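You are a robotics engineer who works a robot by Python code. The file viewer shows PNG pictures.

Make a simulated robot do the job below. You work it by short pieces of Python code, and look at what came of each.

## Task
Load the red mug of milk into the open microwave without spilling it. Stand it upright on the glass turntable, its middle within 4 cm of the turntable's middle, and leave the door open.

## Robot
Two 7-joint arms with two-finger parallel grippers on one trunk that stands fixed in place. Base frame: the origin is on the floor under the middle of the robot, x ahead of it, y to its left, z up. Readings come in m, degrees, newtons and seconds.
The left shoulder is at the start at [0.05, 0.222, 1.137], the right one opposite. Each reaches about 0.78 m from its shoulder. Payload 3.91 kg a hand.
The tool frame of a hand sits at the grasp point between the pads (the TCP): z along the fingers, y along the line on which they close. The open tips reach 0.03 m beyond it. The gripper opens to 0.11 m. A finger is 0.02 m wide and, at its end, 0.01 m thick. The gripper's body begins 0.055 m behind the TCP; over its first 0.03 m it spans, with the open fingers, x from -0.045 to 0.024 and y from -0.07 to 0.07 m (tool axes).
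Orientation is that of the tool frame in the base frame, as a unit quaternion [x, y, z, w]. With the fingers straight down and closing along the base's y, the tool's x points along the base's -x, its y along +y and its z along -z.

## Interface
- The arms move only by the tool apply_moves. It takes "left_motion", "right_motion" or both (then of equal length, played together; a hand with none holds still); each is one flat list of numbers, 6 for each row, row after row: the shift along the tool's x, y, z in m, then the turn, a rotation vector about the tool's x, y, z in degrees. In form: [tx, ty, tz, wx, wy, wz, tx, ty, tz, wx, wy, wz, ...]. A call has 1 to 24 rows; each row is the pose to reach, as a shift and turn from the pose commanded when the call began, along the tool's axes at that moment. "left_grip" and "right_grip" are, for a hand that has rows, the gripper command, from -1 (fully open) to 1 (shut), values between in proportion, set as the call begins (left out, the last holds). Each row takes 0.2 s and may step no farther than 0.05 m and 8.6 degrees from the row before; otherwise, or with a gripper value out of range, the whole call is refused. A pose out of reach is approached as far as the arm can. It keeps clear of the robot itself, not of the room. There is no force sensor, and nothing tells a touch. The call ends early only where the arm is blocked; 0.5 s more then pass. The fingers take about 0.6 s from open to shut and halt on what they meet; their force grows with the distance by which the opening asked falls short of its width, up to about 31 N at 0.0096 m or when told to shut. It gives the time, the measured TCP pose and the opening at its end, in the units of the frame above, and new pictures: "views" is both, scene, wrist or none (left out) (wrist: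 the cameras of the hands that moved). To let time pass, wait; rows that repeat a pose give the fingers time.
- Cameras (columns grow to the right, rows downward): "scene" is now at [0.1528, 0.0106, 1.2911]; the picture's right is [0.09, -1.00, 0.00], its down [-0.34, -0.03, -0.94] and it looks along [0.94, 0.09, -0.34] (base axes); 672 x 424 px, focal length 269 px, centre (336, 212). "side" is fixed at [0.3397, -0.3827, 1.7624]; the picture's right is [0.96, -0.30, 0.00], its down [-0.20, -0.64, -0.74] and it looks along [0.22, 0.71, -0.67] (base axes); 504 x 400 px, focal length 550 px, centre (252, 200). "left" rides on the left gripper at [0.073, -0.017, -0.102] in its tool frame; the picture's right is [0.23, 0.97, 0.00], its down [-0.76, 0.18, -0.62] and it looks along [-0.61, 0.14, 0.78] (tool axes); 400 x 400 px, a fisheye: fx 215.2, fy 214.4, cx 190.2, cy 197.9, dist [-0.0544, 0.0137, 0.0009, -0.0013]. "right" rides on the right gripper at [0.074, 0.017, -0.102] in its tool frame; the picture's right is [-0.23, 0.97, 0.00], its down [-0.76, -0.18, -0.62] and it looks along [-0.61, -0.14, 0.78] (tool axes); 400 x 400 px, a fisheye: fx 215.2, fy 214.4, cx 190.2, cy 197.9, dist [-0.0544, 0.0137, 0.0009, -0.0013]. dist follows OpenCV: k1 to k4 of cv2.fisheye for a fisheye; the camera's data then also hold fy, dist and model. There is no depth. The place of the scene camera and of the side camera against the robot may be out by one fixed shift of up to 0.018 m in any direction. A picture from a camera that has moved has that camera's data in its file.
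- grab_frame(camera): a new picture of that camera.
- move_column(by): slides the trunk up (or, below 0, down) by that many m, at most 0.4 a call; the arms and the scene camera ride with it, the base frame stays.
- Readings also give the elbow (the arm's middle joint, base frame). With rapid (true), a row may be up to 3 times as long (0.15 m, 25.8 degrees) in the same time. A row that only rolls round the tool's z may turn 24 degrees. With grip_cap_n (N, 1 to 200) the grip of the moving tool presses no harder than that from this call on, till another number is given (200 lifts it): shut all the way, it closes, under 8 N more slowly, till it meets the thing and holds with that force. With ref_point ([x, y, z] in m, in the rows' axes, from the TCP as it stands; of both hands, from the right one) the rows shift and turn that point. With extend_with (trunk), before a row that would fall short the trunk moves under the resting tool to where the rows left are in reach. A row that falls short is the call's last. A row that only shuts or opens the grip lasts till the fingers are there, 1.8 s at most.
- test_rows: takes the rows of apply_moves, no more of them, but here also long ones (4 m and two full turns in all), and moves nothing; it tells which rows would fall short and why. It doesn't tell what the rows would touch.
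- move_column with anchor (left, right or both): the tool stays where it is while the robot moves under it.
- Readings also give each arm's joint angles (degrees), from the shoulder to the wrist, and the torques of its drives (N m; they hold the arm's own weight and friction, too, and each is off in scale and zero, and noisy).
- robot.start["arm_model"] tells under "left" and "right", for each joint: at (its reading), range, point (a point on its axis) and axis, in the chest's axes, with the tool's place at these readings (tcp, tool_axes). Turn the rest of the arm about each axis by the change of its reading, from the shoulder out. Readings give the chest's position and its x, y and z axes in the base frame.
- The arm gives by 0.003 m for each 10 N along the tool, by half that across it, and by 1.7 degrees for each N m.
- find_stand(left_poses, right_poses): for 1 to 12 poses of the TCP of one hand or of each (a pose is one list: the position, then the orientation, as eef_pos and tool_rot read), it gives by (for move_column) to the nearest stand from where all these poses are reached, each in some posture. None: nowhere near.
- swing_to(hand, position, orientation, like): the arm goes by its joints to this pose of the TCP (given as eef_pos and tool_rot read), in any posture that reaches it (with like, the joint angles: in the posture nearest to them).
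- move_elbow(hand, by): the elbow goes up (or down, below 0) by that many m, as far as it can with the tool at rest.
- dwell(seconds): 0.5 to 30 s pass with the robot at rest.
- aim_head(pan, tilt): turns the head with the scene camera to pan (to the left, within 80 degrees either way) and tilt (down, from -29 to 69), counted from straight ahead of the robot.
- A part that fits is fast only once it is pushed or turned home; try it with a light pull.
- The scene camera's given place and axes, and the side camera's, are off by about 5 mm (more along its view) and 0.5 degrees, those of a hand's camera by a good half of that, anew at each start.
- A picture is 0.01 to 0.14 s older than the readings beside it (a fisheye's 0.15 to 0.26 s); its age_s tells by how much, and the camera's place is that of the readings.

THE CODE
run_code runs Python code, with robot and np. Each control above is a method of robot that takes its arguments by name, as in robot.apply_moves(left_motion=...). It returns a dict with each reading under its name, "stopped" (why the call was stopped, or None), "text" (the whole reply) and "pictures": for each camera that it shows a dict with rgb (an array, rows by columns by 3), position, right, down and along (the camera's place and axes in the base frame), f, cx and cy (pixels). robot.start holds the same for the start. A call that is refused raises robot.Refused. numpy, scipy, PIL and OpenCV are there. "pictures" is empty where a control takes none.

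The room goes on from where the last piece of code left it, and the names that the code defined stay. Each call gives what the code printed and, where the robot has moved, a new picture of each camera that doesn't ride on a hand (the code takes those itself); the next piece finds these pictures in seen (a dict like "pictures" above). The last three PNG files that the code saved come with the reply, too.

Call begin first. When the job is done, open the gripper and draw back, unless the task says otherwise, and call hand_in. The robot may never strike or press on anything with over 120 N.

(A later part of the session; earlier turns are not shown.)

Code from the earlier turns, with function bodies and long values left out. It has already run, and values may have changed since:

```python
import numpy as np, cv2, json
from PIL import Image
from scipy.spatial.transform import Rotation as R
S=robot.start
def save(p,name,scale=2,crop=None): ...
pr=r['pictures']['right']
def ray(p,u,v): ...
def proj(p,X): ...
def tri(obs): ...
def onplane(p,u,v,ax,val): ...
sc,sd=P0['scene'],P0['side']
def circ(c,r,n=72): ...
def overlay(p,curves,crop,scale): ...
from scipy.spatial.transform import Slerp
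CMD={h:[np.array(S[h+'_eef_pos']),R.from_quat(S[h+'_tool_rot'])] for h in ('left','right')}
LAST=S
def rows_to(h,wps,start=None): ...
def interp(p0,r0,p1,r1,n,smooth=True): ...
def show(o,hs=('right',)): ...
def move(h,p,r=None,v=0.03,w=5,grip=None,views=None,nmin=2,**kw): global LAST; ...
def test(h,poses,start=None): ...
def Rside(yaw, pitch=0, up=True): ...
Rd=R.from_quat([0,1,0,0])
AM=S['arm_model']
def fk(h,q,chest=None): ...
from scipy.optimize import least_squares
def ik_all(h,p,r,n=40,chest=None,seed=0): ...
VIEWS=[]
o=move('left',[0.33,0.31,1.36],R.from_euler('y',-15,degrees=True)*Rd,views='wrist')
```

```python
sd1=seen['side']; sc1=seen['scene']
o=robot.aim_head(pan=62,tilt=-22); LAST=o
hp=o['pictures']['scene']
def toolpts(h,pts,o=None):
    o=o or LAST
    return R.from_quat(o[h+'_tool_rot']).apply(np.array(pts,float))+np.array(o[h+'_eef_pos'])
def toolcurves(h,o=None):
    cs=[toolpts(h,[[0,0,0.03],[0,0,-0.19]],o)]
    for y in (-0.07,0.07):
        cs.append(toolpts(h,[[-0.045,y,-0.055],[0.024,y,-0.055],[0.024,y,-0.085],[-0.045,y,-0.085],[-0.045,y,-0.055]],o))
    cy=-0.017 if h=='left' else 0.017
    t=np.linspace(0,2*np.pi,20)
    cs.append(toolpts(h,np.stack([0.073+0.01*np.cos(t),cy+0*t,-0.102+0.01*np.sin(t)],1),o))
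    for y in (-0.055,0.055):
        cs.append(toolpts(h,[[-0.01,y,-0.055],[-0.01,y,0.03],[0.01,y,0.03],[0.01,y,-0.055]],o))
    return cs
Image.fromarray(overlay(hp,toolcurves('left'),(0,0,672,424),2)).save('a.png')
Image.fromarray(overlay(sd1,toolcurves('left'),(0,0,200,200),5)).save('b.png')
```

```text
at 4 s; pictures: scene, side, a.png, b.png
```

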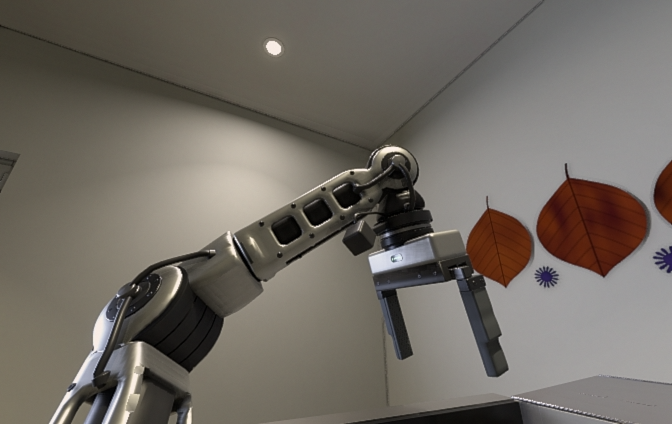

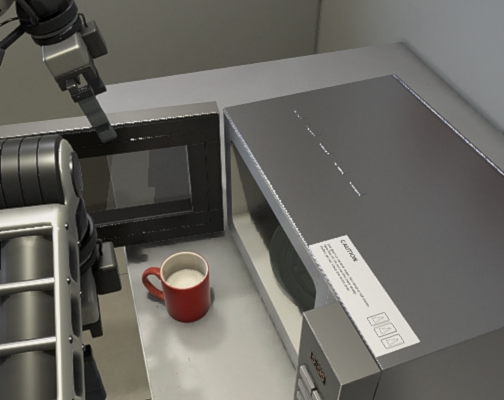

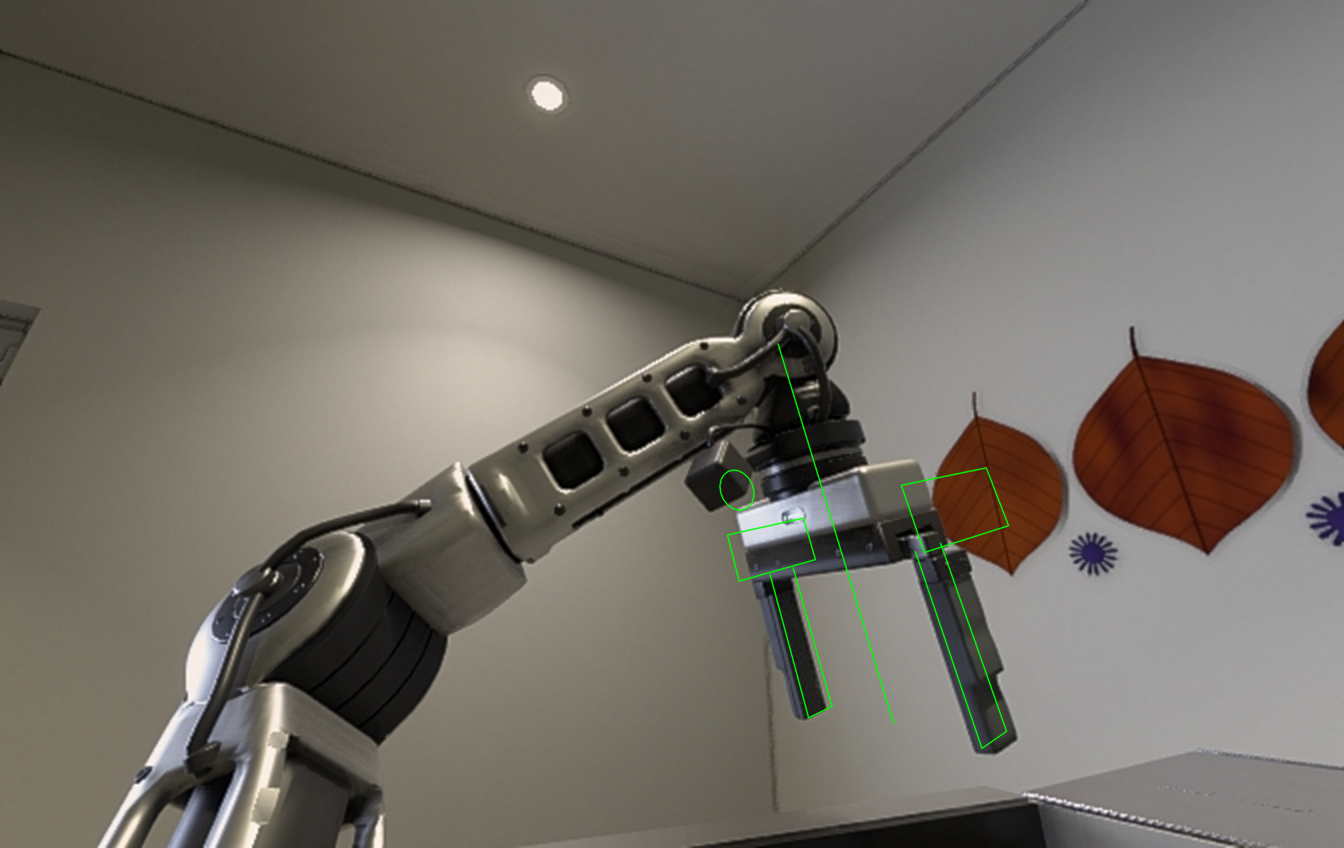

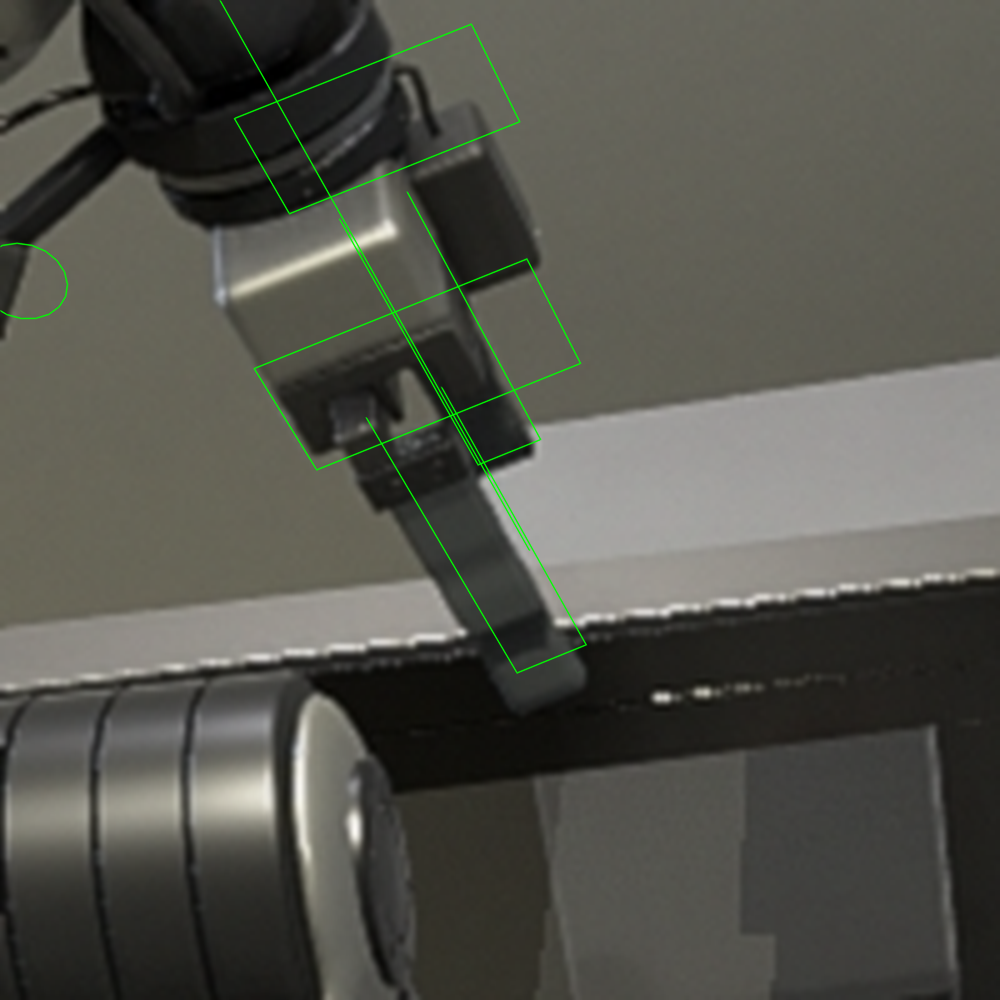

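```python
o=move('left',[0.36,0.40,1.42],R.from_euler('y',-45,degrees=True)*Rd,views='wrist'); VIEWS.append(o['pictures']['left'])
o=robot.aim_head(pan=20,tilt=25); LAST=o
sc2=o['pictures']['scene']
vp=[(np.array([0.36,-0.03,1.28]),Rside(10,70,False)),(np.array([0.40,0.03,1.22]),Rside(15,55,False)),(np.array([0.42,0.10,1.17]),Rside(20,45,False)),(np.array([0.42,0.20,1.2]),Rside(10,55,False))]
test('right',vp)
```

```text
t 6.7 stopped None chest [-0.0008, 0.0001, 1.1377]
  left [0.3587, 0.3995, 1.4195] [0.002, 0.925, -0.001, 0.381] open 0.1102 elbow [0.0437, 0.4422, 1.3345] 
   q [6.3, 129.1, 41.4, 75.9, -60.2, 93.3, -167.7] tq [3.39, 9.02, 3.48, -2.21, -0.08, -0.65, 0.05]
   err 0.0015 0.34
right hand would fall short: row 4 (row 4: the arm would meet the robot's body; short by 0.005 m and 1.0 degrees; another posture of the arm reaches the last pose; with extend_with the robot looks for a place from which the rows are in reach)
at 8 s; pictures: scene, side
```

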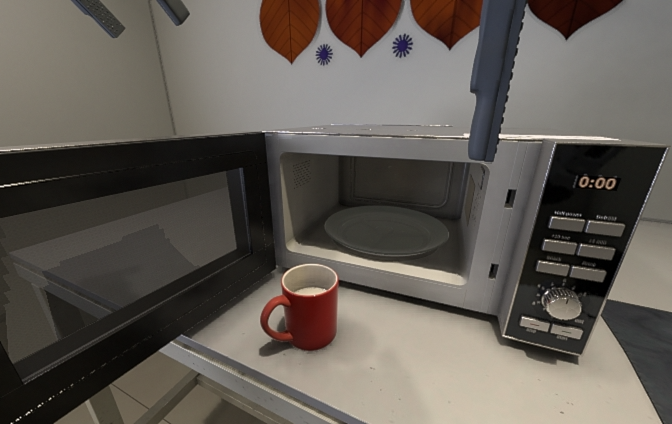

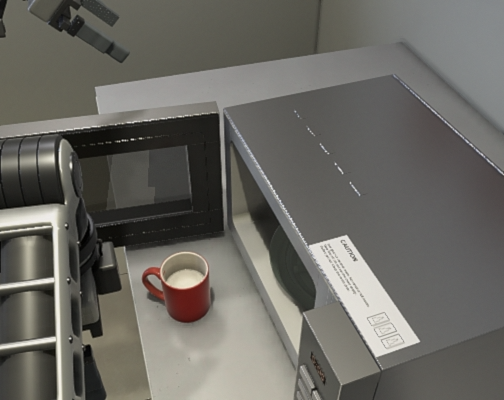

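```python
RV=[]
for p,r in vp[:3]:
    o=move('right',p,r,views='wrist'); 
    RV.append(robot.grab_frame(camera='right')['pictures']['right'])
    RV[-1]['tcp']=np.array(o['right_eef_pos']); RV[-1]['rot']=R.from_quat(o['right_tool_rot'])
for i,v in enumerate(RV): save(v,f'r{i}.png',3,(0,0,400,300))
```

```text
t 10.0 stopped None chest [-0.0007, 0.0002, 1.1376]
  right [0.3593, -0.0283, 1.279] [-0.085, 0.981, 0.016, 0.174] open 0.1102 elbow [0.2309, -0.3056, 1.3613] 
   q [141.2, 19.9, -88.2, 89.9, -59.0, 98.6, -115.5] tq [8.68, 1.33, 4.1, -4.29, -0.34, -0.19, 0.08]
   err 0.0021 0.18
t 11.4 stopped None chest [-0.0007, 0.0001, 1.1378]
  right [0.3999, 0.0285, 1.22] [-0.125, 0.946, 0.04, 0.297] open 0.1102 elbow [0.2477, -0.2818, 1.3504] 
   q [137.1, 15.8, -93.2, 100.0, -76.6, 79.6, -109.0] tq [8.71, 2.5, 4.57, -4.48, -0.5, -0.17, 0.05]
   err 0.0015 0.17
t 12.7 stopped None chest [-0.0008, 0.0001, 1.1379]
  right [0.4191, 0.1002, 1.1697] [-0.162, 0.909, 0.065, 0.378] open 0.1102 elbow [0.2712, -0.229, 1.3367] 
   q [132.8, 5.6, -98.0, 101.0, -93.4, 68.3, -98.7] tq [9.23, 2.71, 4.48, -4.68, -0.69, -0.13, 0.09]
   err 0.001 0.29
at 13 s; pictures: scene, side, r0.png, r1.png, r2.png
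```

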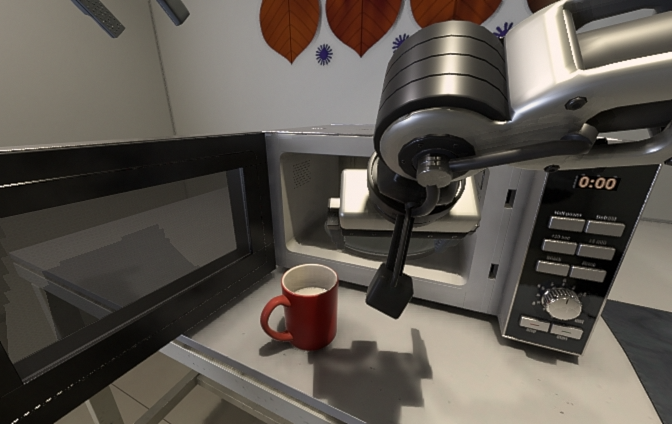

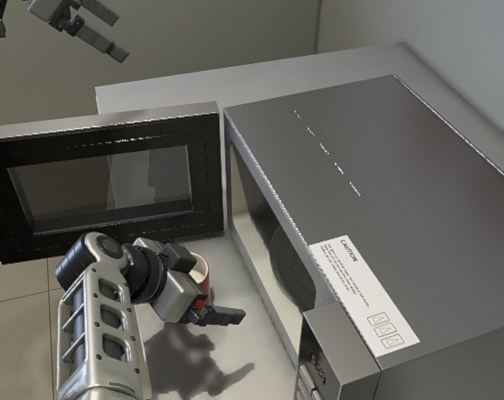

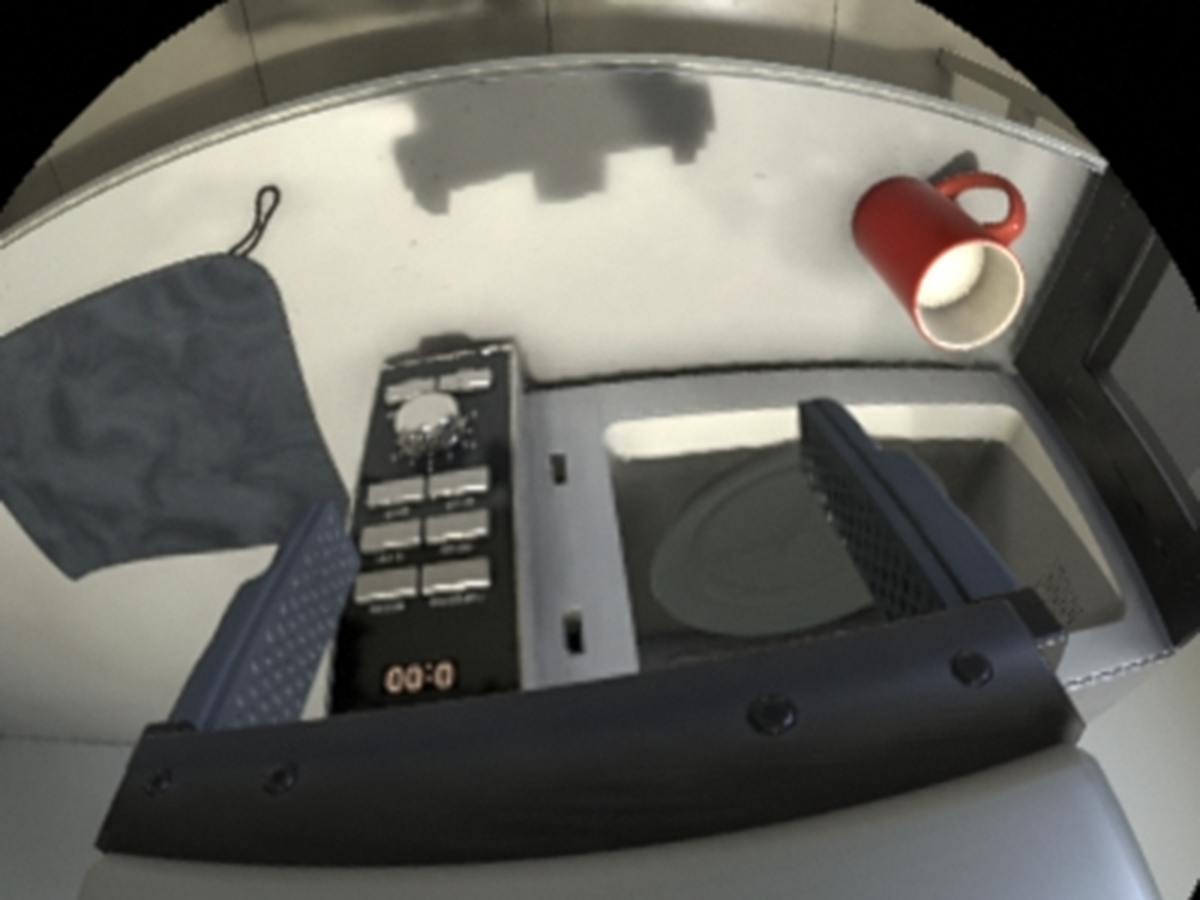

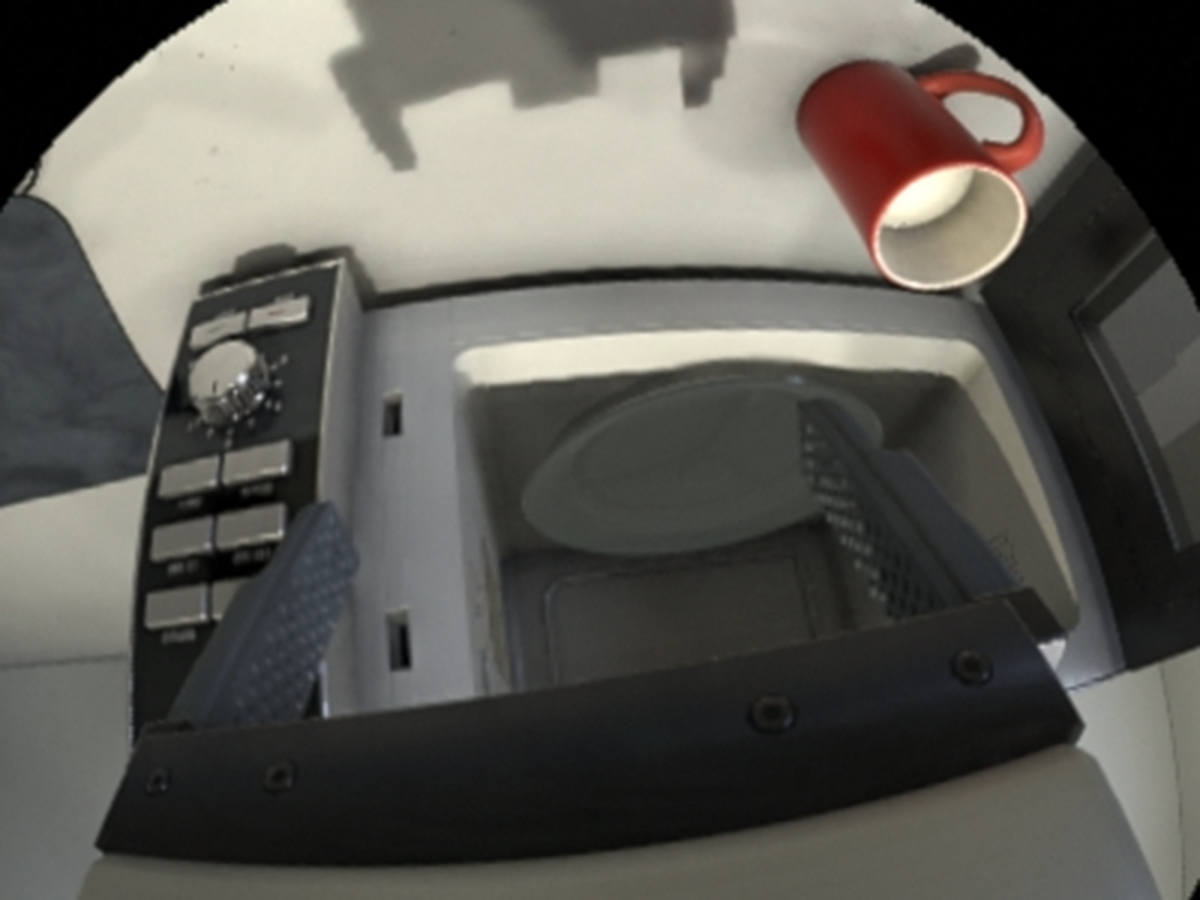

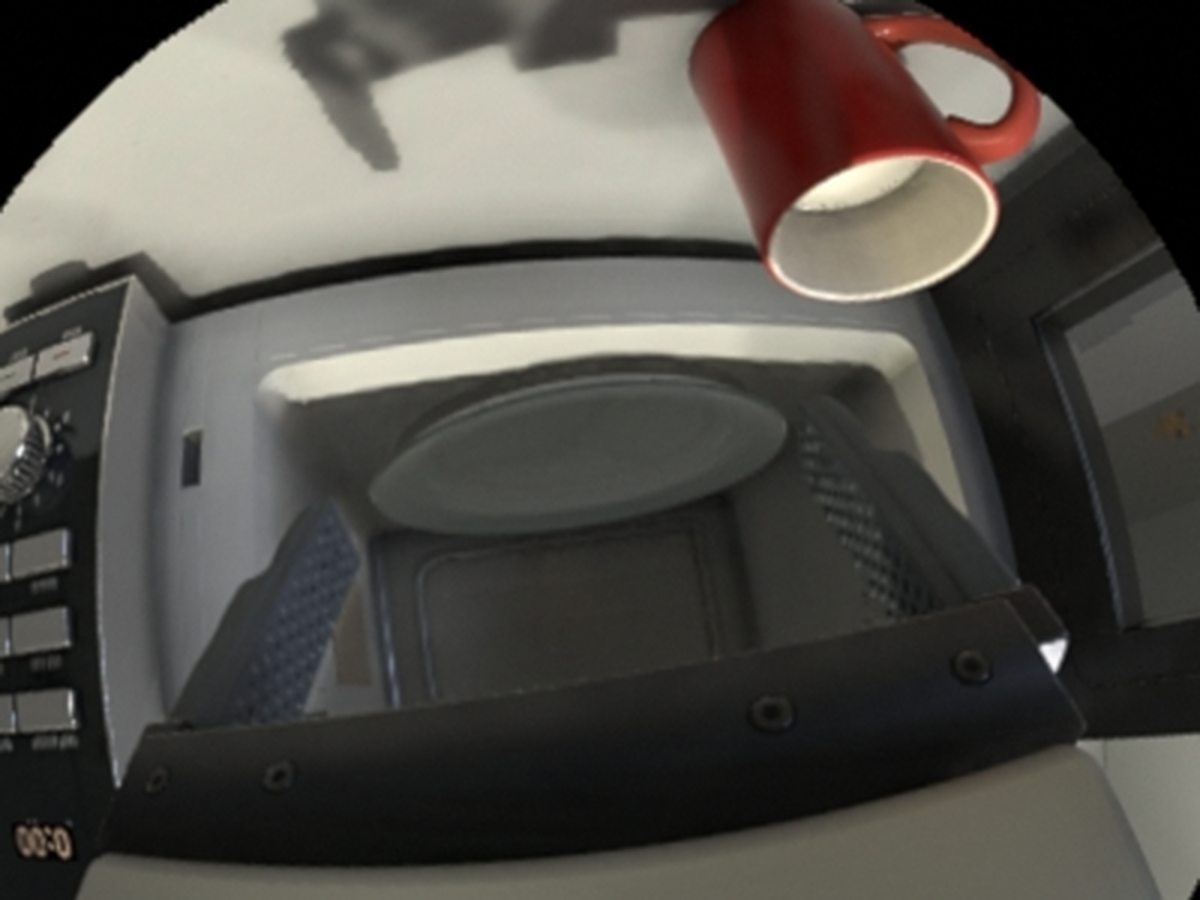

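```python
sc3=seen['scene']; sd3=seen['side']
def T(pts,s,ox=0,oy=0): return np.array(pts,float)/s+[ox,oy]
OBS=[]  # (cam, group, kind, uv)
def add(p,g,d,s,ox=0,oy=0):
    for k,v in d.items(): OBS.append((p,g,k,T(v,s,ox,oy)))
add(RV[0],'R',dict(rim=[(1022,285),(970,243),(918,305),(955,347),(1003,252),(1003,328),(932,264),(927,333)],l1=[(559,469)],l2=[(574,632)],tt=[(652,580),(670,530),(720,480),(680,617),(750,636),(830,625),(870,608)],bot=[(660,416),(780,404),(950,403)],rgt=[(612,480),(625,570),(636,660)],lft=[(1050,460),(1090,530),(1118,590)],top=[(1090,627)]),3)
add(RV[1],'R',dict(rim=[(1024,215),(965,166),(876,245),(925,288),(998,260),(898,193),(1007,181),(888,275)],l1=[(393,414)],l2=[(400,639)],tt=[(522,505),(560,545),(640,557),(740,543),(820,515),(560,445),(620,402),(700,377),(760,374),(883,430)],bot=[(520,342),(700,330),(900,335)],rgt=[(456,450),(465,570),(473,680)],lft=[(1010,400),(1050,500),(1072,580)]),3)
add(RV[2],'R',dict(rim=[(995,210),(900,155),(770,255),(850,298),(938,277),(803,194),(967,172),(792,287)],l1=[(192,458)],tt=[(370,492),(400,523),(490,535),(620,522),(730,490),(787,428),(740,392),(640,374),(520,392),(420,440)],bot=[(340,359),(500,335),(700,323),(860,328)]),3)
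add(sc,'S',dict(rim=[(231,915),(460,783),(557,830),(330,966),(450,935),(330,815)],tt=[(505,572),(1125,522),(800,672),(860,425),(600,476),(600,645),(1000,635),(1050,450)],l1=[(1298,666)],l2=[(1320,338)],top=[(300,186),(700,186),(1100,190)],bot=[(350,737),(700,745),(1100,754)],lft=[(175,290),(220,500),(260,680)],rgt=[(1224,280),(1214,500),(1204,700)]),5,120,120)
add(sd,'D',dict(rim=[(207,905),(325,812),(438,895),(320,990)],tt=[(750,800),(800,675),(800,970)],top=[(600,330),(780,640),(950,930)],bot=[(600,735),(750,1050),(870,1290)],lft=[(553,400),(558,600)]),5,120,90)
add(VIEWS[1],'L',dict(top=[(900,377),(1050,398),(1120,407)],bot=[(960,255),(1060,261),(1150,272)],lft=[(1168,320),(1155,380)],rgt=[(900,282),(865,335)],rim=[(1027,182),(1068,147),(1106,182),(1064,217)],l1=[(887,269)],l2=[(842,333)]),2,-400,0)
names=['mx','my','mz','mr','tx','ty','tz','tr','fx','fa','zt','zb','yl','yr','ly','lz1','lz2']
x0=np.array([0.41,0.207,1.085,0.037,0.67,0.16,1.075,0.125,0.53,0,1.23,1.047,0.31,0.015,-0.015,1.07,1.18])
G=['R','L','S','D']; PRI={'R':(0.003,0.3),'L':(0.003,0.3),'S':(0.01,0.5),'D':(0.01,0.5)}
def corr(p,c):
    q=dict(p); B=np.stack([p['right'],p['down'],p['along']],1)
    q['position']=np.array(p['position'])+B@c[:3]
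    B2=B@R.from_rotvec(np.radians(c[3:])).as_matrix()
    q['right'],q['down'],q['along']=B2.T
    return q
def curves(x):
    m=dict(zip(names,x)); F=lambda y,z: np.stack([m['fx']+m['fa']*(y-0.16),y,z],1); n=60; o=np.ones(n)
    ys=np.linspace(m['yr'],m['yl'],n); zs=np.linspace(m['zb'],m['zt'],n)
    return dict(rim=circ([m['mx'],m['my'],m['mz']],m['mr'],180),tt=circ([m['tx'],m['ty'],m['tz']],m['tr'],240),top=F(ys,o*m['zt']),bot=F(ys,o*m['zb']),lft=F(o*m['yl'],zs),rgt=F(o*m['yr'],zs),l1=F(np.array([m['ly']]),np.array([m['lz1']])),l2=F(np.array([m['ly']]),np.array([m['lz2']])))
def sdist(c,uv):
    a=c[:-1];d=c[1:]-a;L=(d**2).sum(1)+1e-12
    t=np.clip(((uv[:,None]-a)*d).sum(2)/L,0,1); e=uv[:,None]-a-t[...,None]*d
    i=(e**2).sum(2).argmin(1); k=np.arange(len(uv)); ee=uv-a[i]
    return (d[i,0]*ee[:,1]-d[i,1]*ee[:,0])/np.sqrt(L[i])
def res(x,verbose=False):
    cs=curves(x[:len(names)]); C=dict(zip(G,x[len(names):].reshape(-1,6))); out=[]
    for p,g,k,uv in OBS:
        c=proj(corr(p,C[g]),cs[k])
        r=(c[0]-uv[0]) if len(c)==1 else sdist(c,uv)
        if verbose: print(g,k,np.round(r,1))
        out.append(r/0.7*min(1,np.sqrt(10/len(r))))
    for g in G: out.append(np.r_[C[g][:3]/PRI[g][0],C[g][3:]/PRI[g][1]])
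    return np.concatenate(out)
xs=np.r_[np.full(len(names),0.01),np.tile([0.01]*3+[1]*3,4)]
sol=least_squares(res,np.r_[x0,np.zeros(24)],x_scale=xs,loss='soft_l1')
cov=np.linalg.inv(sol.jac.T@sol.jac); sg=np.sqrt(np.diag(cov))
for n,v,s in zip(names,sol.x,sg): print(n,round(v,4),'+-',round(s,4))
CC=dict(zip(G,sol.x[len(names):].reshape(-1,6))); print(CC); _=res(sol.x,True)
cs=list(curves(sol.x).values())
Image.fromarray(overlay(corr(RV[2],CC['R']),cs,(0,0,400,250),3)).save('a.png')
Image.fromarray(overlay(corr(sc2,CC['S']),cs,(240,130,540,370),4)).save('b.png')
```

```text
mx 0.4027 +- 0.0021
my 0.2044 +- 0.0026
mz 1.0818 +- 0.0023
mr 0.0375 +- 0.0004
tx 0.6811 +- 0.0037
ty 0.1717 +- 0.003
tz 1.0616 +- 0.0026
tr 0.1366 +- 0.0013
fx 0.5257 +- 0.0024
fa -0.067 +- 0.0058
zt 1.2363 +- 0.0021
zb 1.0427 +- 0.0025
yl 0.3245 +- 0.0032
yr -0.0013 +- 0.0027
ly -0.0316 +- 0.0028
lz1 1.0777 +- 0.0026
lz2 1.1914 +- 0.0023
{'R': array([-0.0004,  0.0005, -0.0028,  0.5405, -0.1798, -0.2709]), 'L': array([ 0.0013, -0.0035, -0.0027,  1.1063, -0.0041,  0.3   ]), 'S': array([ 0.0055, -0.0002, -0.0226, -0.1402, -0.163 , -0.1955]), 'D': array([-0.0004, -0.0028, -0.0017, -0.1111, -0.2587, -0.3097])}
R rim [ 0.  -0.3 -0.1  0.3 -1.3  0.3  0.5  0.1]
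R l1 [ 0.3 -0.6]
R l2 [-0.1 -0.8]
R tt [-0.3 -0.8  0.8 -0.8  0.3  1.1  1.1]
R bot [-0.3 -1.1  0.4]
R rgt [0.1 0.2 0.8]
R lft [0.6 0.5 1. ]
R top [0.5]
R rim [ 0.3  0.8  0.1 -0.5 -0.9  1.3  0.   0.1]
R l1 [0.4 0.8]
R l2 [-0.3  0.8]
R tt [ 0.4  0.1 -0.1 -0.3  0.5 -0.2  2.2  2.6  1.5  0. ]
R bot [-1.  -0.9 -0.5]
R rgt [ 0.2 -0.3  0.2]
R lft [-1.4 -1.1  0.2]
R rim [ 0.6 -0.1 -0.4 -0.2  0.2 -0.5 -1.2  0.2]
R l1 [-1.  -0.1]
R tt [-0.6  0.2  0.6  1.1  1.6 -0.4 -0.6  1.8  1.3 -1.7]
R bot [ 1.3  0.7  0.1 -0.2]
S rim [ 0.1 -0.4  0.2  0.1 -0.6 -0.5]
S tt [-0.8 -0.5  0.4  0.2 -0.2 -1.1  0.3  0.5]
S l1 [0. 0.]
S l2 [-0.   0.2]
S top [-0.3  0.3  0. ]
S bot [ 0.3  0.  -0.3]
S lft [ 0.6 -0.3 -0.7]
S rgt [ 0.2 -0.1 -0.5]
D rim [-0.2 -0.  -0.   0.1]
D tt [-0.3  0.3 -0.2]
D top [ 0.1 -0.1  0. ]
D bot [ 0.5 -0.5 -0.3]
D lft [ 0.1 -0.2]
L top [ 0.3 -0.2 -0.5]
L bot [0.3 0.2 0.7]
L lft [-0.8  2.4]
L rgt [-1.1 -1.7]
L rim [0.4 0.2 0.4 0. ]
L l1 [0.8 0.3]
L l2 [0.3 0.2]
at 13 s; pictures: a.png, b.png
```

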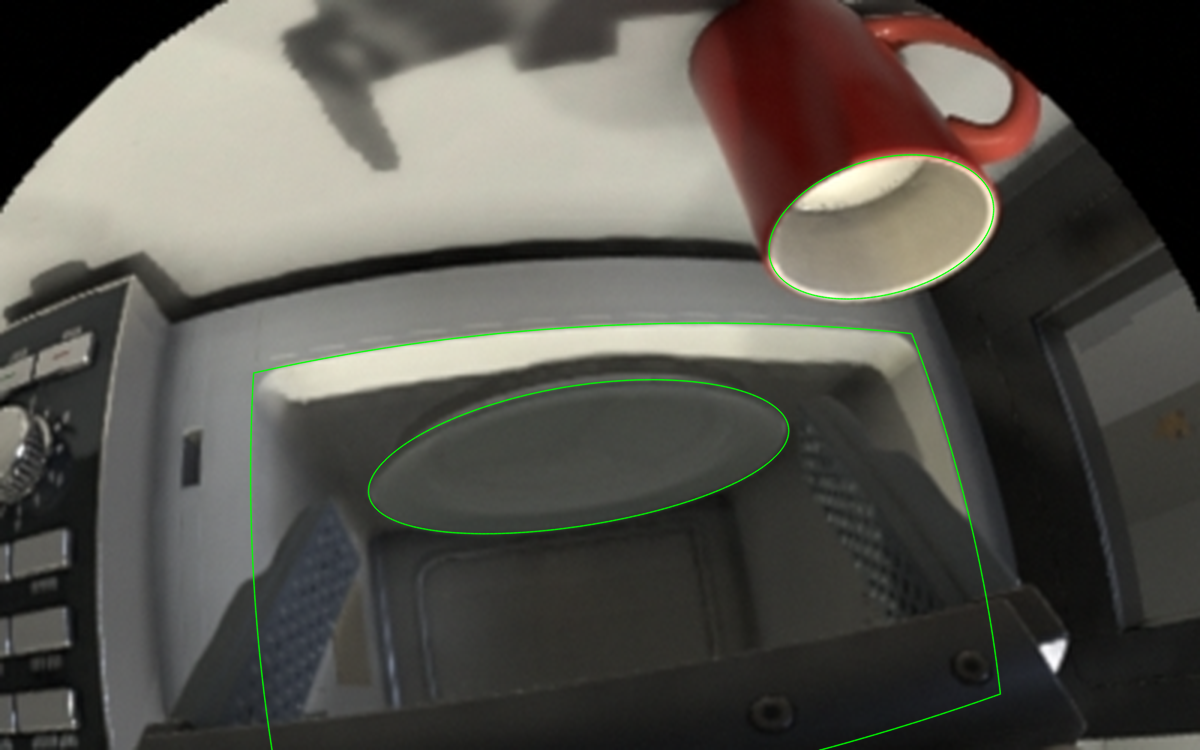

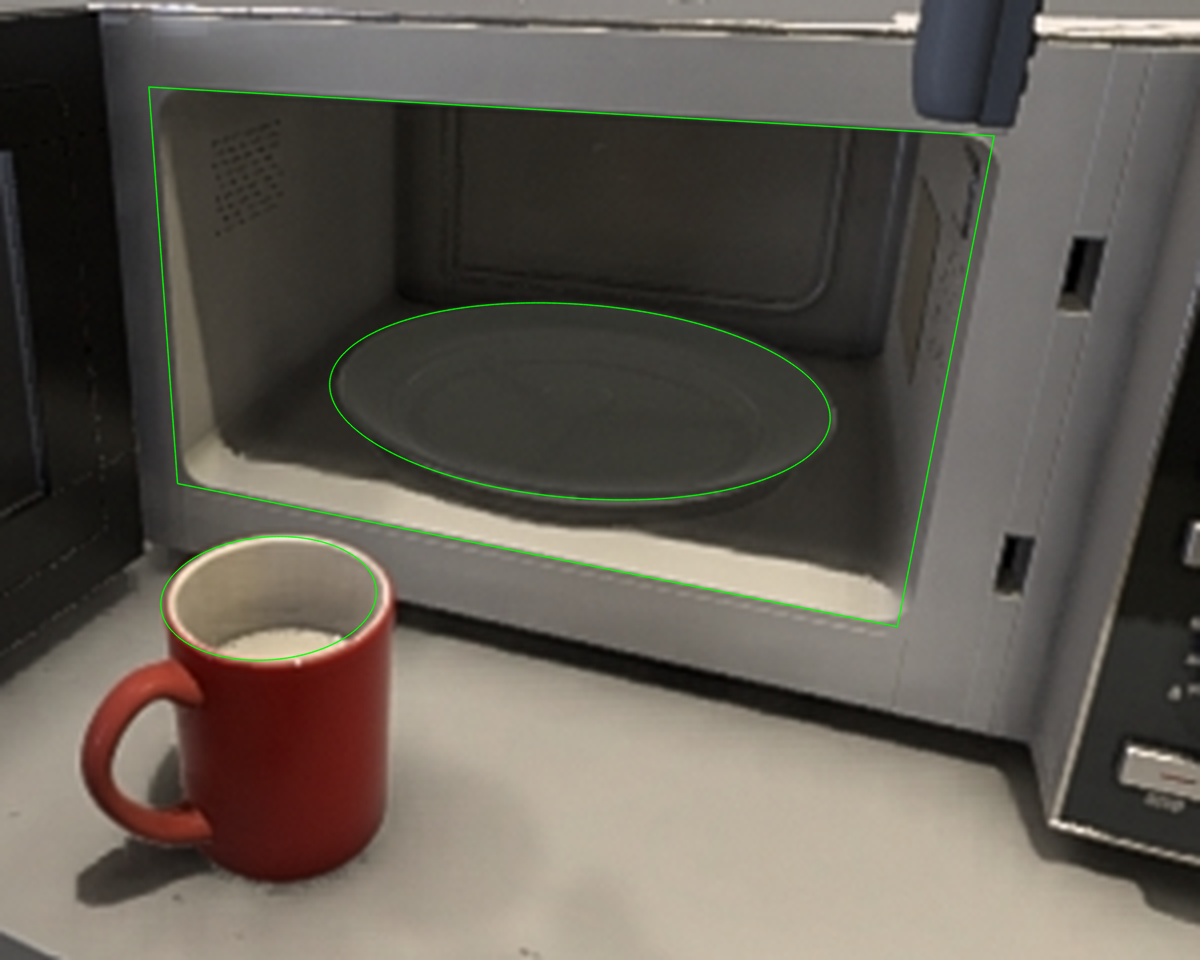

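```python
def corr(p,c,base=False):
    q=dict(p); B=np.stack([p['right'],p['down'],p['along']],1)
    base = p.get('model')!='fisheye'
    q['position']=np.array(p['position'])+(c[:3] if base else B@c[:3])
    B2=B@R.from_rotvec(np.radians(c[3:])).as_matrix()
    q['right'],q['down'],q['along']=B2.T
    return q
add(sc2,'S',dict(rim=[(172,598),(285,539),(392,592),(280,660)],tt=[(336,388),(835,420),(560,303),(610,503)],l1=[(1015,565)],l2=[(1082,273)],top=[(300,97),(600,113),(900,130)],bot=[(300,503),(600,563),(850,615)],lft=[(165,200),(182,420)],rgt=[(985,230),(915,560)]),4,240,130)
sol=least_squares(res,np.r_[x0,np.zeros(24)],x_scale=xs,loss='soft_l1')
M=dict(zip(names,sol.x)); print({k:round(v,4) for k,v in M.items()})
CC=dict(zip(G,sol.x[len(names):].reshape(-1,6))); print(CC)
mc=np.array([M['mx'],M['my'],M['mz']])
H=[(corr(RV[2],CC['R']),T([(890,30),(935,28),(990,60),(1025,100),(1010,138),(970,140)],3)),
(corr(RV[1],CC['R']),T([(935,84),(975,81),(1015,98),(1034,130),(1015,156)],3)),
(corr(sc,CC['S']),T([(265,1020),(200,1030),(150,1085),(128,1150),(160,1205),(230,1225),(310,1210)],5,120,120)),
(corr(sd,CC['D']),T([(185,905),(145,905),(122,940),(145,990),(200,1030)],5,120,90))]
def handle(h,c=None,az=None):
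    c=mc if c is None else c; az=h[0] if az is None else az
    t=np.linspace(-np.pi/2-0.1,np.pi/2+0.1,40); r=0.038+h[1]*np.cos(t); z=c[2]-h[2]+h[3]*np.sin(t)
    return np.stack([c[0]+r*np.cos(np.radians(az)),c[1]+r*np.sin(np.radians(az)),z],1)
HL=(corr(VIEWS[1],CC['L']),T([(1100,135),(1117,117)],2,-400,0))
hs=least_squares(lambda h:np.concatenate([sdist(proj(p,handle(h)),uv) for p,uv in H+[HL]]),[160,0.03,0.045,0.03],x_scale=[10,.01,.01,.01],loss='soft_l1')
print(hs.x,np.round(hs.fun,1)); HP=hs.x
def mugcurves(c,az,Hh=0.098,r=0.0395):
    return [circ(c,r),circ(c-[0,0,Hh],r-0.003),circ(c-[0,0,Hh-0.006],r),handle(HP,c,az)]
cur=mugcurves(mc,HP[0])
ims=[overlay(corr(sc2,CC['S']),cur,(240,240,370,370),5),overlay(corr(sd,CC['D']),cur,(120,220,250,350),5),overlay(corr(RV[0],CC['R']),cur,(250,20,380,150),5),overlay(corr(RV[1],CC['R']),cur,(240,0,370,130),5)]
Image.fromarray(np.vstack([np.hstack(ims[:2]),np.hstack(ims[2:])])).save('a.png')
# counter height from dirt specks / cloth loop
print(tri([(corr(sc,CC['S']),524,412),(corr(RV[0],CC['R']),272/3,187/3),(corr(pr,CC['R']),(1061-800)/2,291/2)]))
```

```text
{'mx': np.float64(0.4026), 'my': np.float64(0.2051), 'mz': np.float64(1.0806), 'mr': np.float64(0.0377), 'tx': np.float64(0.6832), 'ty': np.float64(0.172), 'tz': np.float64(1.0593), 'tr': np.float64(0.1378), 'fx': np.float64(0.5263), 'fa': np.float64(-0.0644), 'zt': np.float64(1.2362), 'zb': np.float64(1.0411), 'yl': np.float64(0.3258), 'yr': np.float64(-0.0021), 'ly': np.float64(-0.0328), 'lz1': np.float64(1.0765), 'lz2': np.float64(1.1914)}
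{'R': array([-0.0006,  0.0004, -0.0039,  0.6223, -0.2991, -0.1932]), 'L': array([ 0.0023, -0.0028, -0.0044,  1.1167, -0.0075,  0.3848]), 'S': array([-0.0225, -0.0076,  0.0106, -0.4188,  0.0488, -0.1963]), 'D': array([-0.001 , -0.0015,  0.0058, -0.1331, -0.2117, -0.182 ])}
[152.5936   0.0343   0.0437   0.0335] [-0.4  1.7  5.  -1.5 -1.6  6.7 -2.1  0.3  0.5 -1.5  1.8  6.8  0.1 -1.2
 -0.9  3.1  1.5 -2.4  0.9 -1.2 -0.9 -0.8 -2.1  1.  -0. ]
(array([ 0.3537, -0.1867,  0.987 ]), array([0.002 , 0.0014, 0.0012]))
at 13 s; pictures: a.png
```

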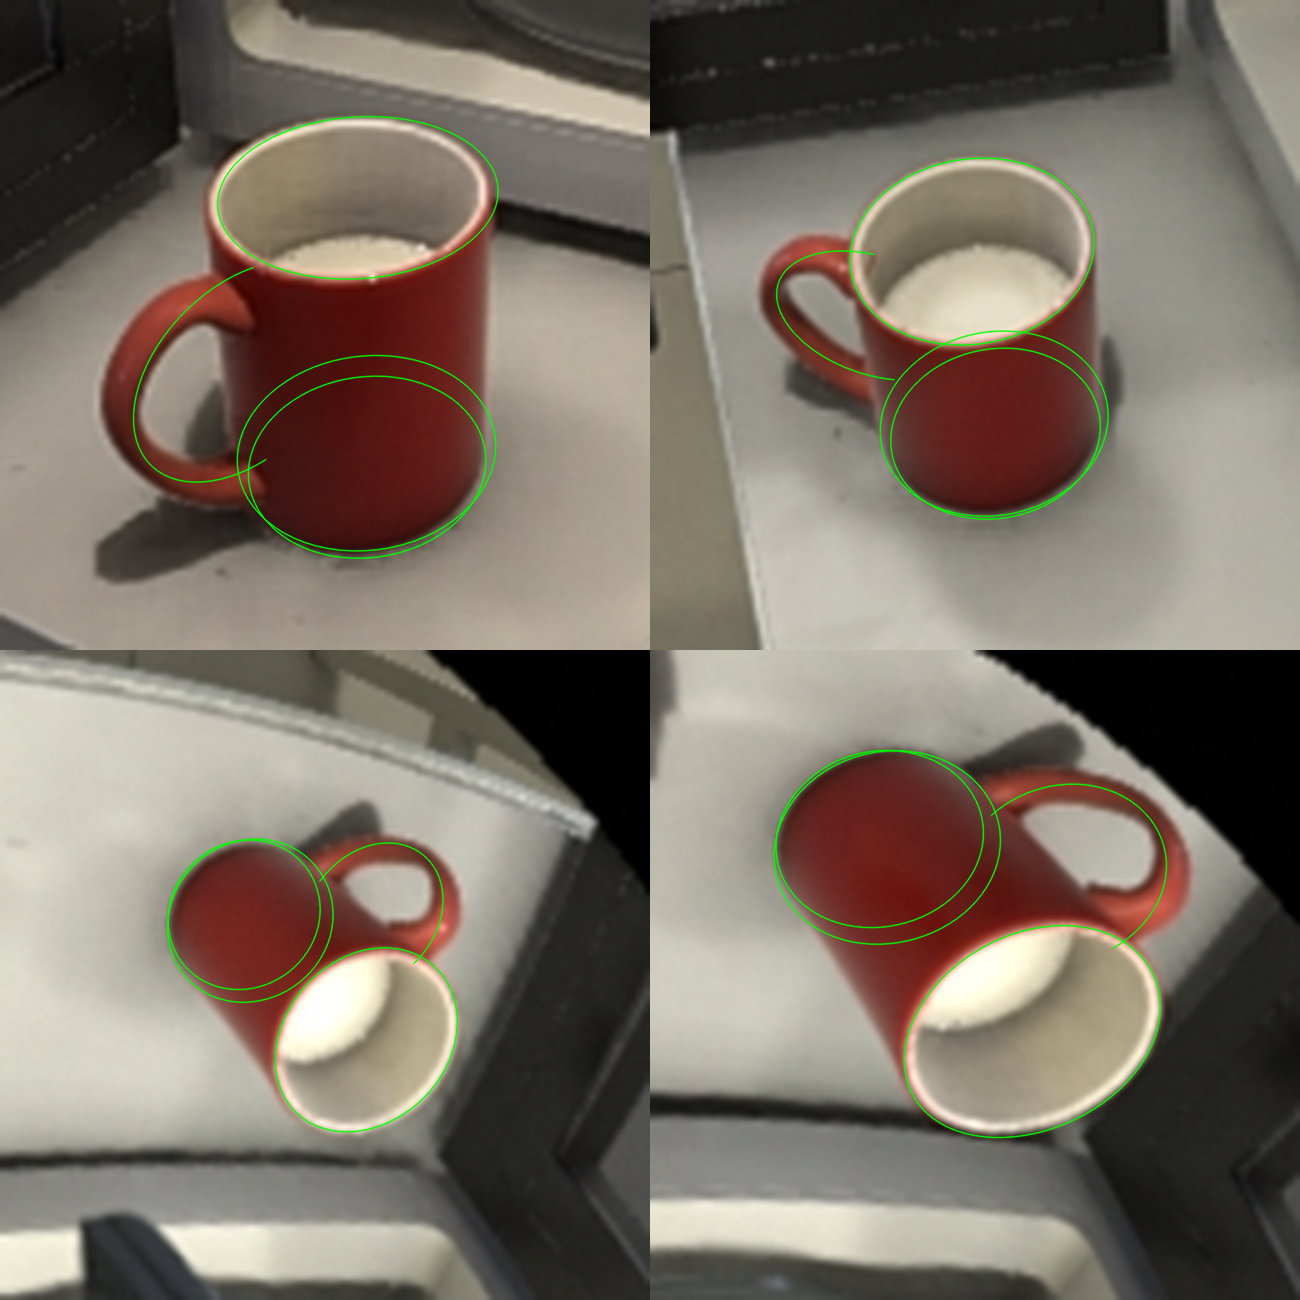

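```python
def boxcurves(o,ax,lo,hi):
    cs=[]; P=lambda a,b,c: o+ax[0]*a+ax[1]*b+ax[2]*c
    for c in (lo[2],hi[2]): cs.append(np.array([P(lo[0],lo[1],c),P(hi[0],lo[1],c),P(hi[0],hi[1],c),P(lo[0],hi[1],c),P(lo[0],lo[1],c)]))
    for a in (lo[0],hi[0]):
        for b in (lo[1],hi[1]): cs.append(np.array([P(a,b,lo[2]),P(a,b,hi[2])]))
    return cs
camR=boxcurves(np.array([0.074,0.017,-0.102]),np.array([[-0.23,0.97,0],[-0.76,-0.18,-0.62],[-0.61,-0.14,0.78]]),(-.013,-.013,-.024),(.013,.013,0))
motor=boxcurves(np.zeros(3),np.eye(3),(-0.045,-0.02,-0.10),(-0.024,0.02,-0.062))
body=boxcurves(np.zeros(3),np.eye(3),(-0.024,-0.06,-0.10),(0.024,0.06,-0.06))
t=np.linspace(0,2*np.pi,30)
fl=[np.stack([0.036*np.cos(t),0.036*np.sin(t),0*t+z],1) for z in (-0.115,-0.135)]
GR=camR+motor+body+fl+[np.array([[0,0,0.03],[0,0,-0.19]])]
cur=[toolpts('right',c) for c in GR]
Image.fromarray(overlay(corr(sc3,CC['S']),cur,(300,100,520,340),4)).save('a.png')
Image.fromarray(overlay(corr(sd3,CC['D']),cur,(50,200,270,360),5)).save('b.png')
def Rdown(yaw): return R.from_euler('z',yaw,degrees=True)*Rd
mx,my=mc[:2]
for y0,y1 in ((10,-80),(0,-90),(-10,-100)):
    test('right',[(np.array([0.40,0.13,1.17]),Rdown(y0)),(np.array([mx,my,1.14]),Rdown(y0)),(np.array([mx,my,1.06]),Rdown(y0)),(np.array([mx,my,1.08]),Rdown(y0)),(np.array([0.40,0.09,1.08]),Rdown(y0)),(np.array([0.40,0.09,1.08]),Rdown(y1)),(np.array([0.40,0.09,1.06]),Rdown(y1)),(np.array([0.40,0.09,1.16]),Rdown(y1))])
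for yaw in (20,30,40):
    r=Rside(yaw,22,False); z=r.apply([0,0,1]); hz=np.array([np.cos(np.radians(yaw)),np.sin(np.radians(yaw)),0]); g=np.array([0.40,0.09,1.047])-0.008*hz
    r2=Rside(18,22,False)
    print('side',yaw);test('right',[(g-0.07*z+[0,0,0.08],r),(g-0.08*z,r),(g,r),(g+[0,0,0.09],r),(np.array([0.47,0.11,1.137]),r2),(np.array([0.665,0.166,1.137]),r2),(np.array([0.665,0.166,1.11]),r2)])
```

```text
right hand would fall short: row 2, 3, 4 (row 2: the arm would meet the robot's body; short by 0.051 m and 0.0 degrees; another posture of the arm reaches the last pose; with extend_with the robot looks for a place from which the rows are in reach)
right hand would fall short: row 2, 3, 4 (row 2: the arm would meet the robot's body; short by 0.051 m and 0.0 degrees; another posture of the arm reaches the last pose; with extend_with the robot looks for a place from which the rows are in reach)
right hand would fall short: row 2, 3, 4 (row 2: the arm would meet the robot's body; short by 0.05 m and 0.0 degrees; another posture of the arm reaches the last pose; with extend_with the robot looks for a place from which the rows are in reach)
side 20
every row is in reach
side 30
every row is in reach
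side 40
right hand would fall short: row 2 (row 2: joint 4 at its end (1 is at the shoulder); short by 0.03 m and 0.0 degrees; another posture of the arm reaches the last pose; with extend_with the robot looks for a place from which the rows are in reach)
at 13 s; pictures: scene, side, a.png, b.png
```

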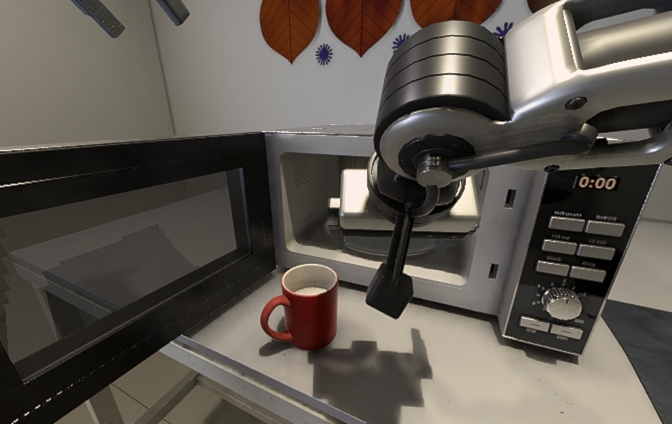

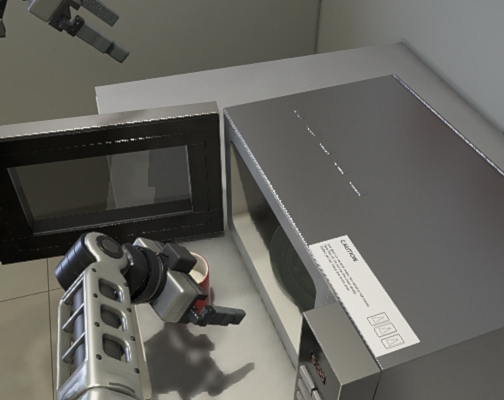

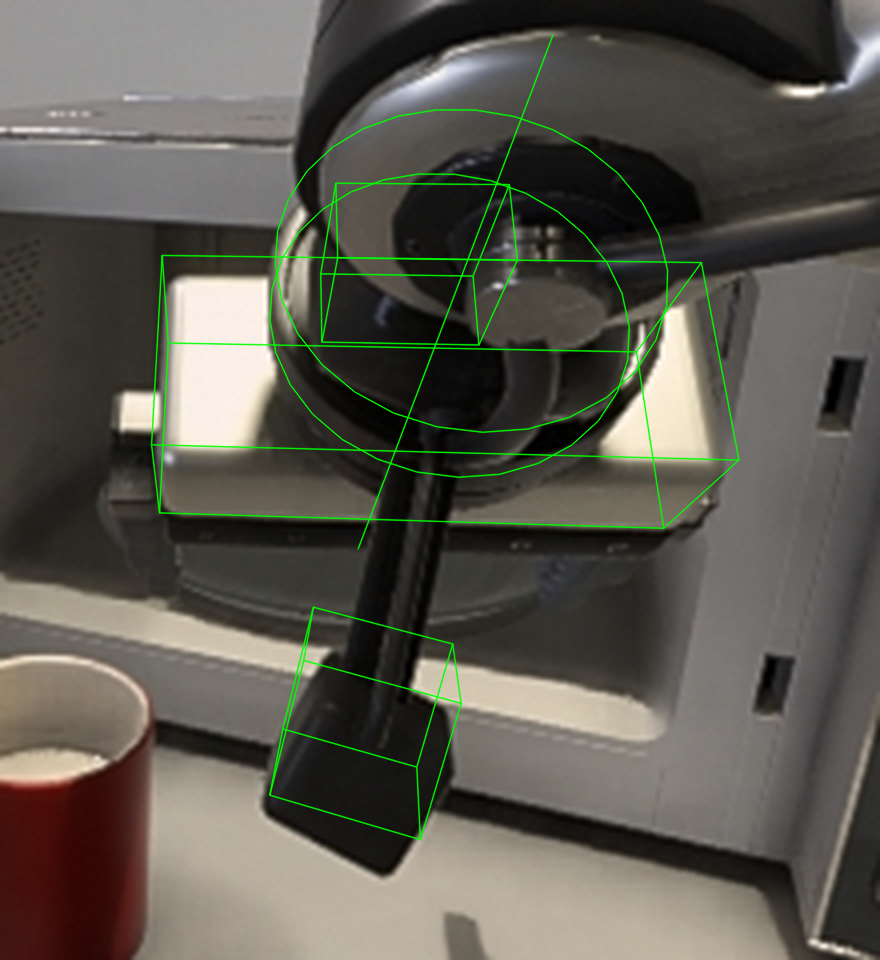

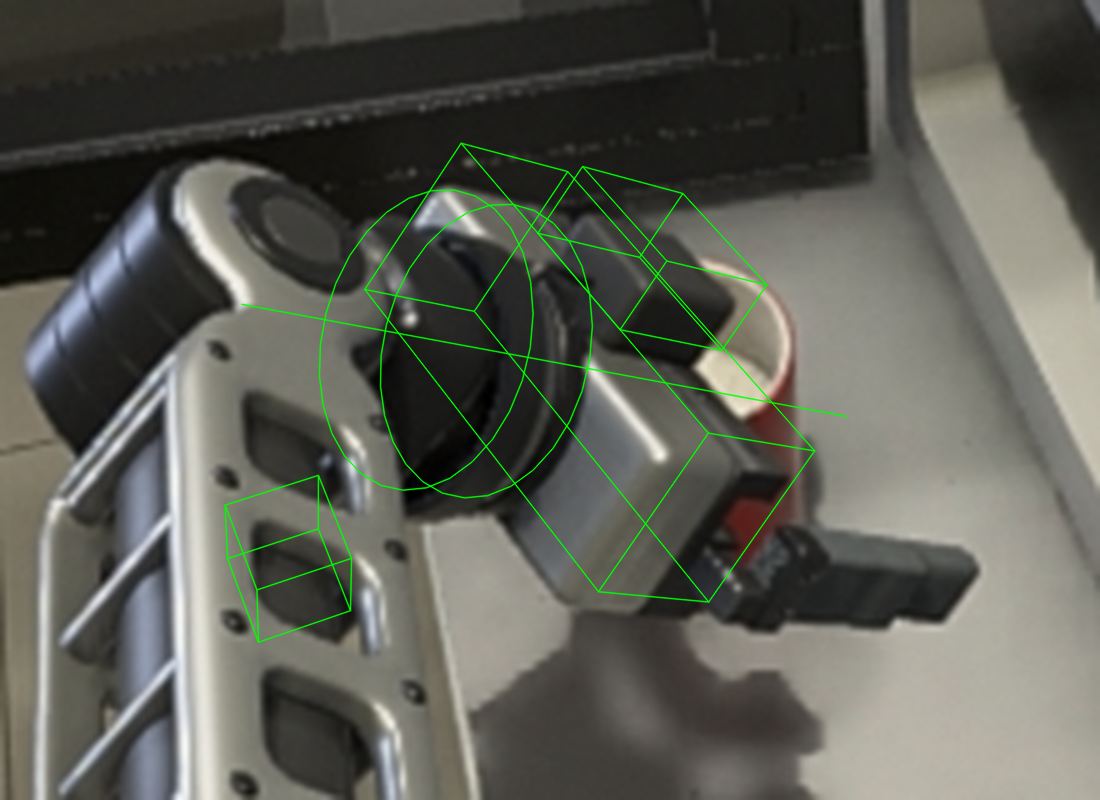

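```python
for yaw,pit in ((10,75),(10,60),(15,50),(20,65),(100,75),(100,65),(110,70)):
    r=Rside(yaw,pit,False)
    print(yaw,pit,end=': ')
    test('right',[(np.array([0.40,0.13,1.16]),r),(np.array([mx,my,1.13]),r),(np.array([mx,my,1.055]),r)])
q=Rdown(0).as_quat().tolist()
print(robot.find_stand(right_poses=[[mx,my,1.13]+q,[mx,my,1.06]+q])['text'])
for s,e in sorted(ik_all('right',np.array([mx,my,1.06]),Rdown(0),25),key=lambda a:a[1][2]): print(np.round(s),e)
```

```text
10 75: right hand would fall short: row 2, 3 (row 2: the arm would meet the robot's body; short by 0.02 m and 0.0 degrees; another posture of the arm reaches the last pose; with extend_with the robot looks for a place from which the rows are in reach)
10 60: every row is in reach
15 50: every row is in reach
20 65: every row is in reach
100 75: right hand would fall short: row 1, 2, 3 (row 1: joint 7 at its end (1 is at the shoulder); short by 0.011 m and 26.0 degrees; another posture of the arm reaches the last pose; with extend_with the robot looks for a place from which the rows are in reach)
100 65: right hand would fall short: row 1, 2, 3 (row 1: joint 7 at its end (1 is at the shoulder); short by 0.01 m and 23.0 degrees; another posture of the arm reaches the last pose; with extend_with the robot looks for a place from which the rows are in reach)
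110 70: right hand would fall short: row 1, 2, 3 (row 1: joint 7 at its end (1 is at the shoulder); short by 0.014 m and 34.0 degrees; another posture of the arm reaches the last pose; with extend_with the robot looks for a place from which the rows are in reach)
by: None
at 13 s; pictures: scene, side
```

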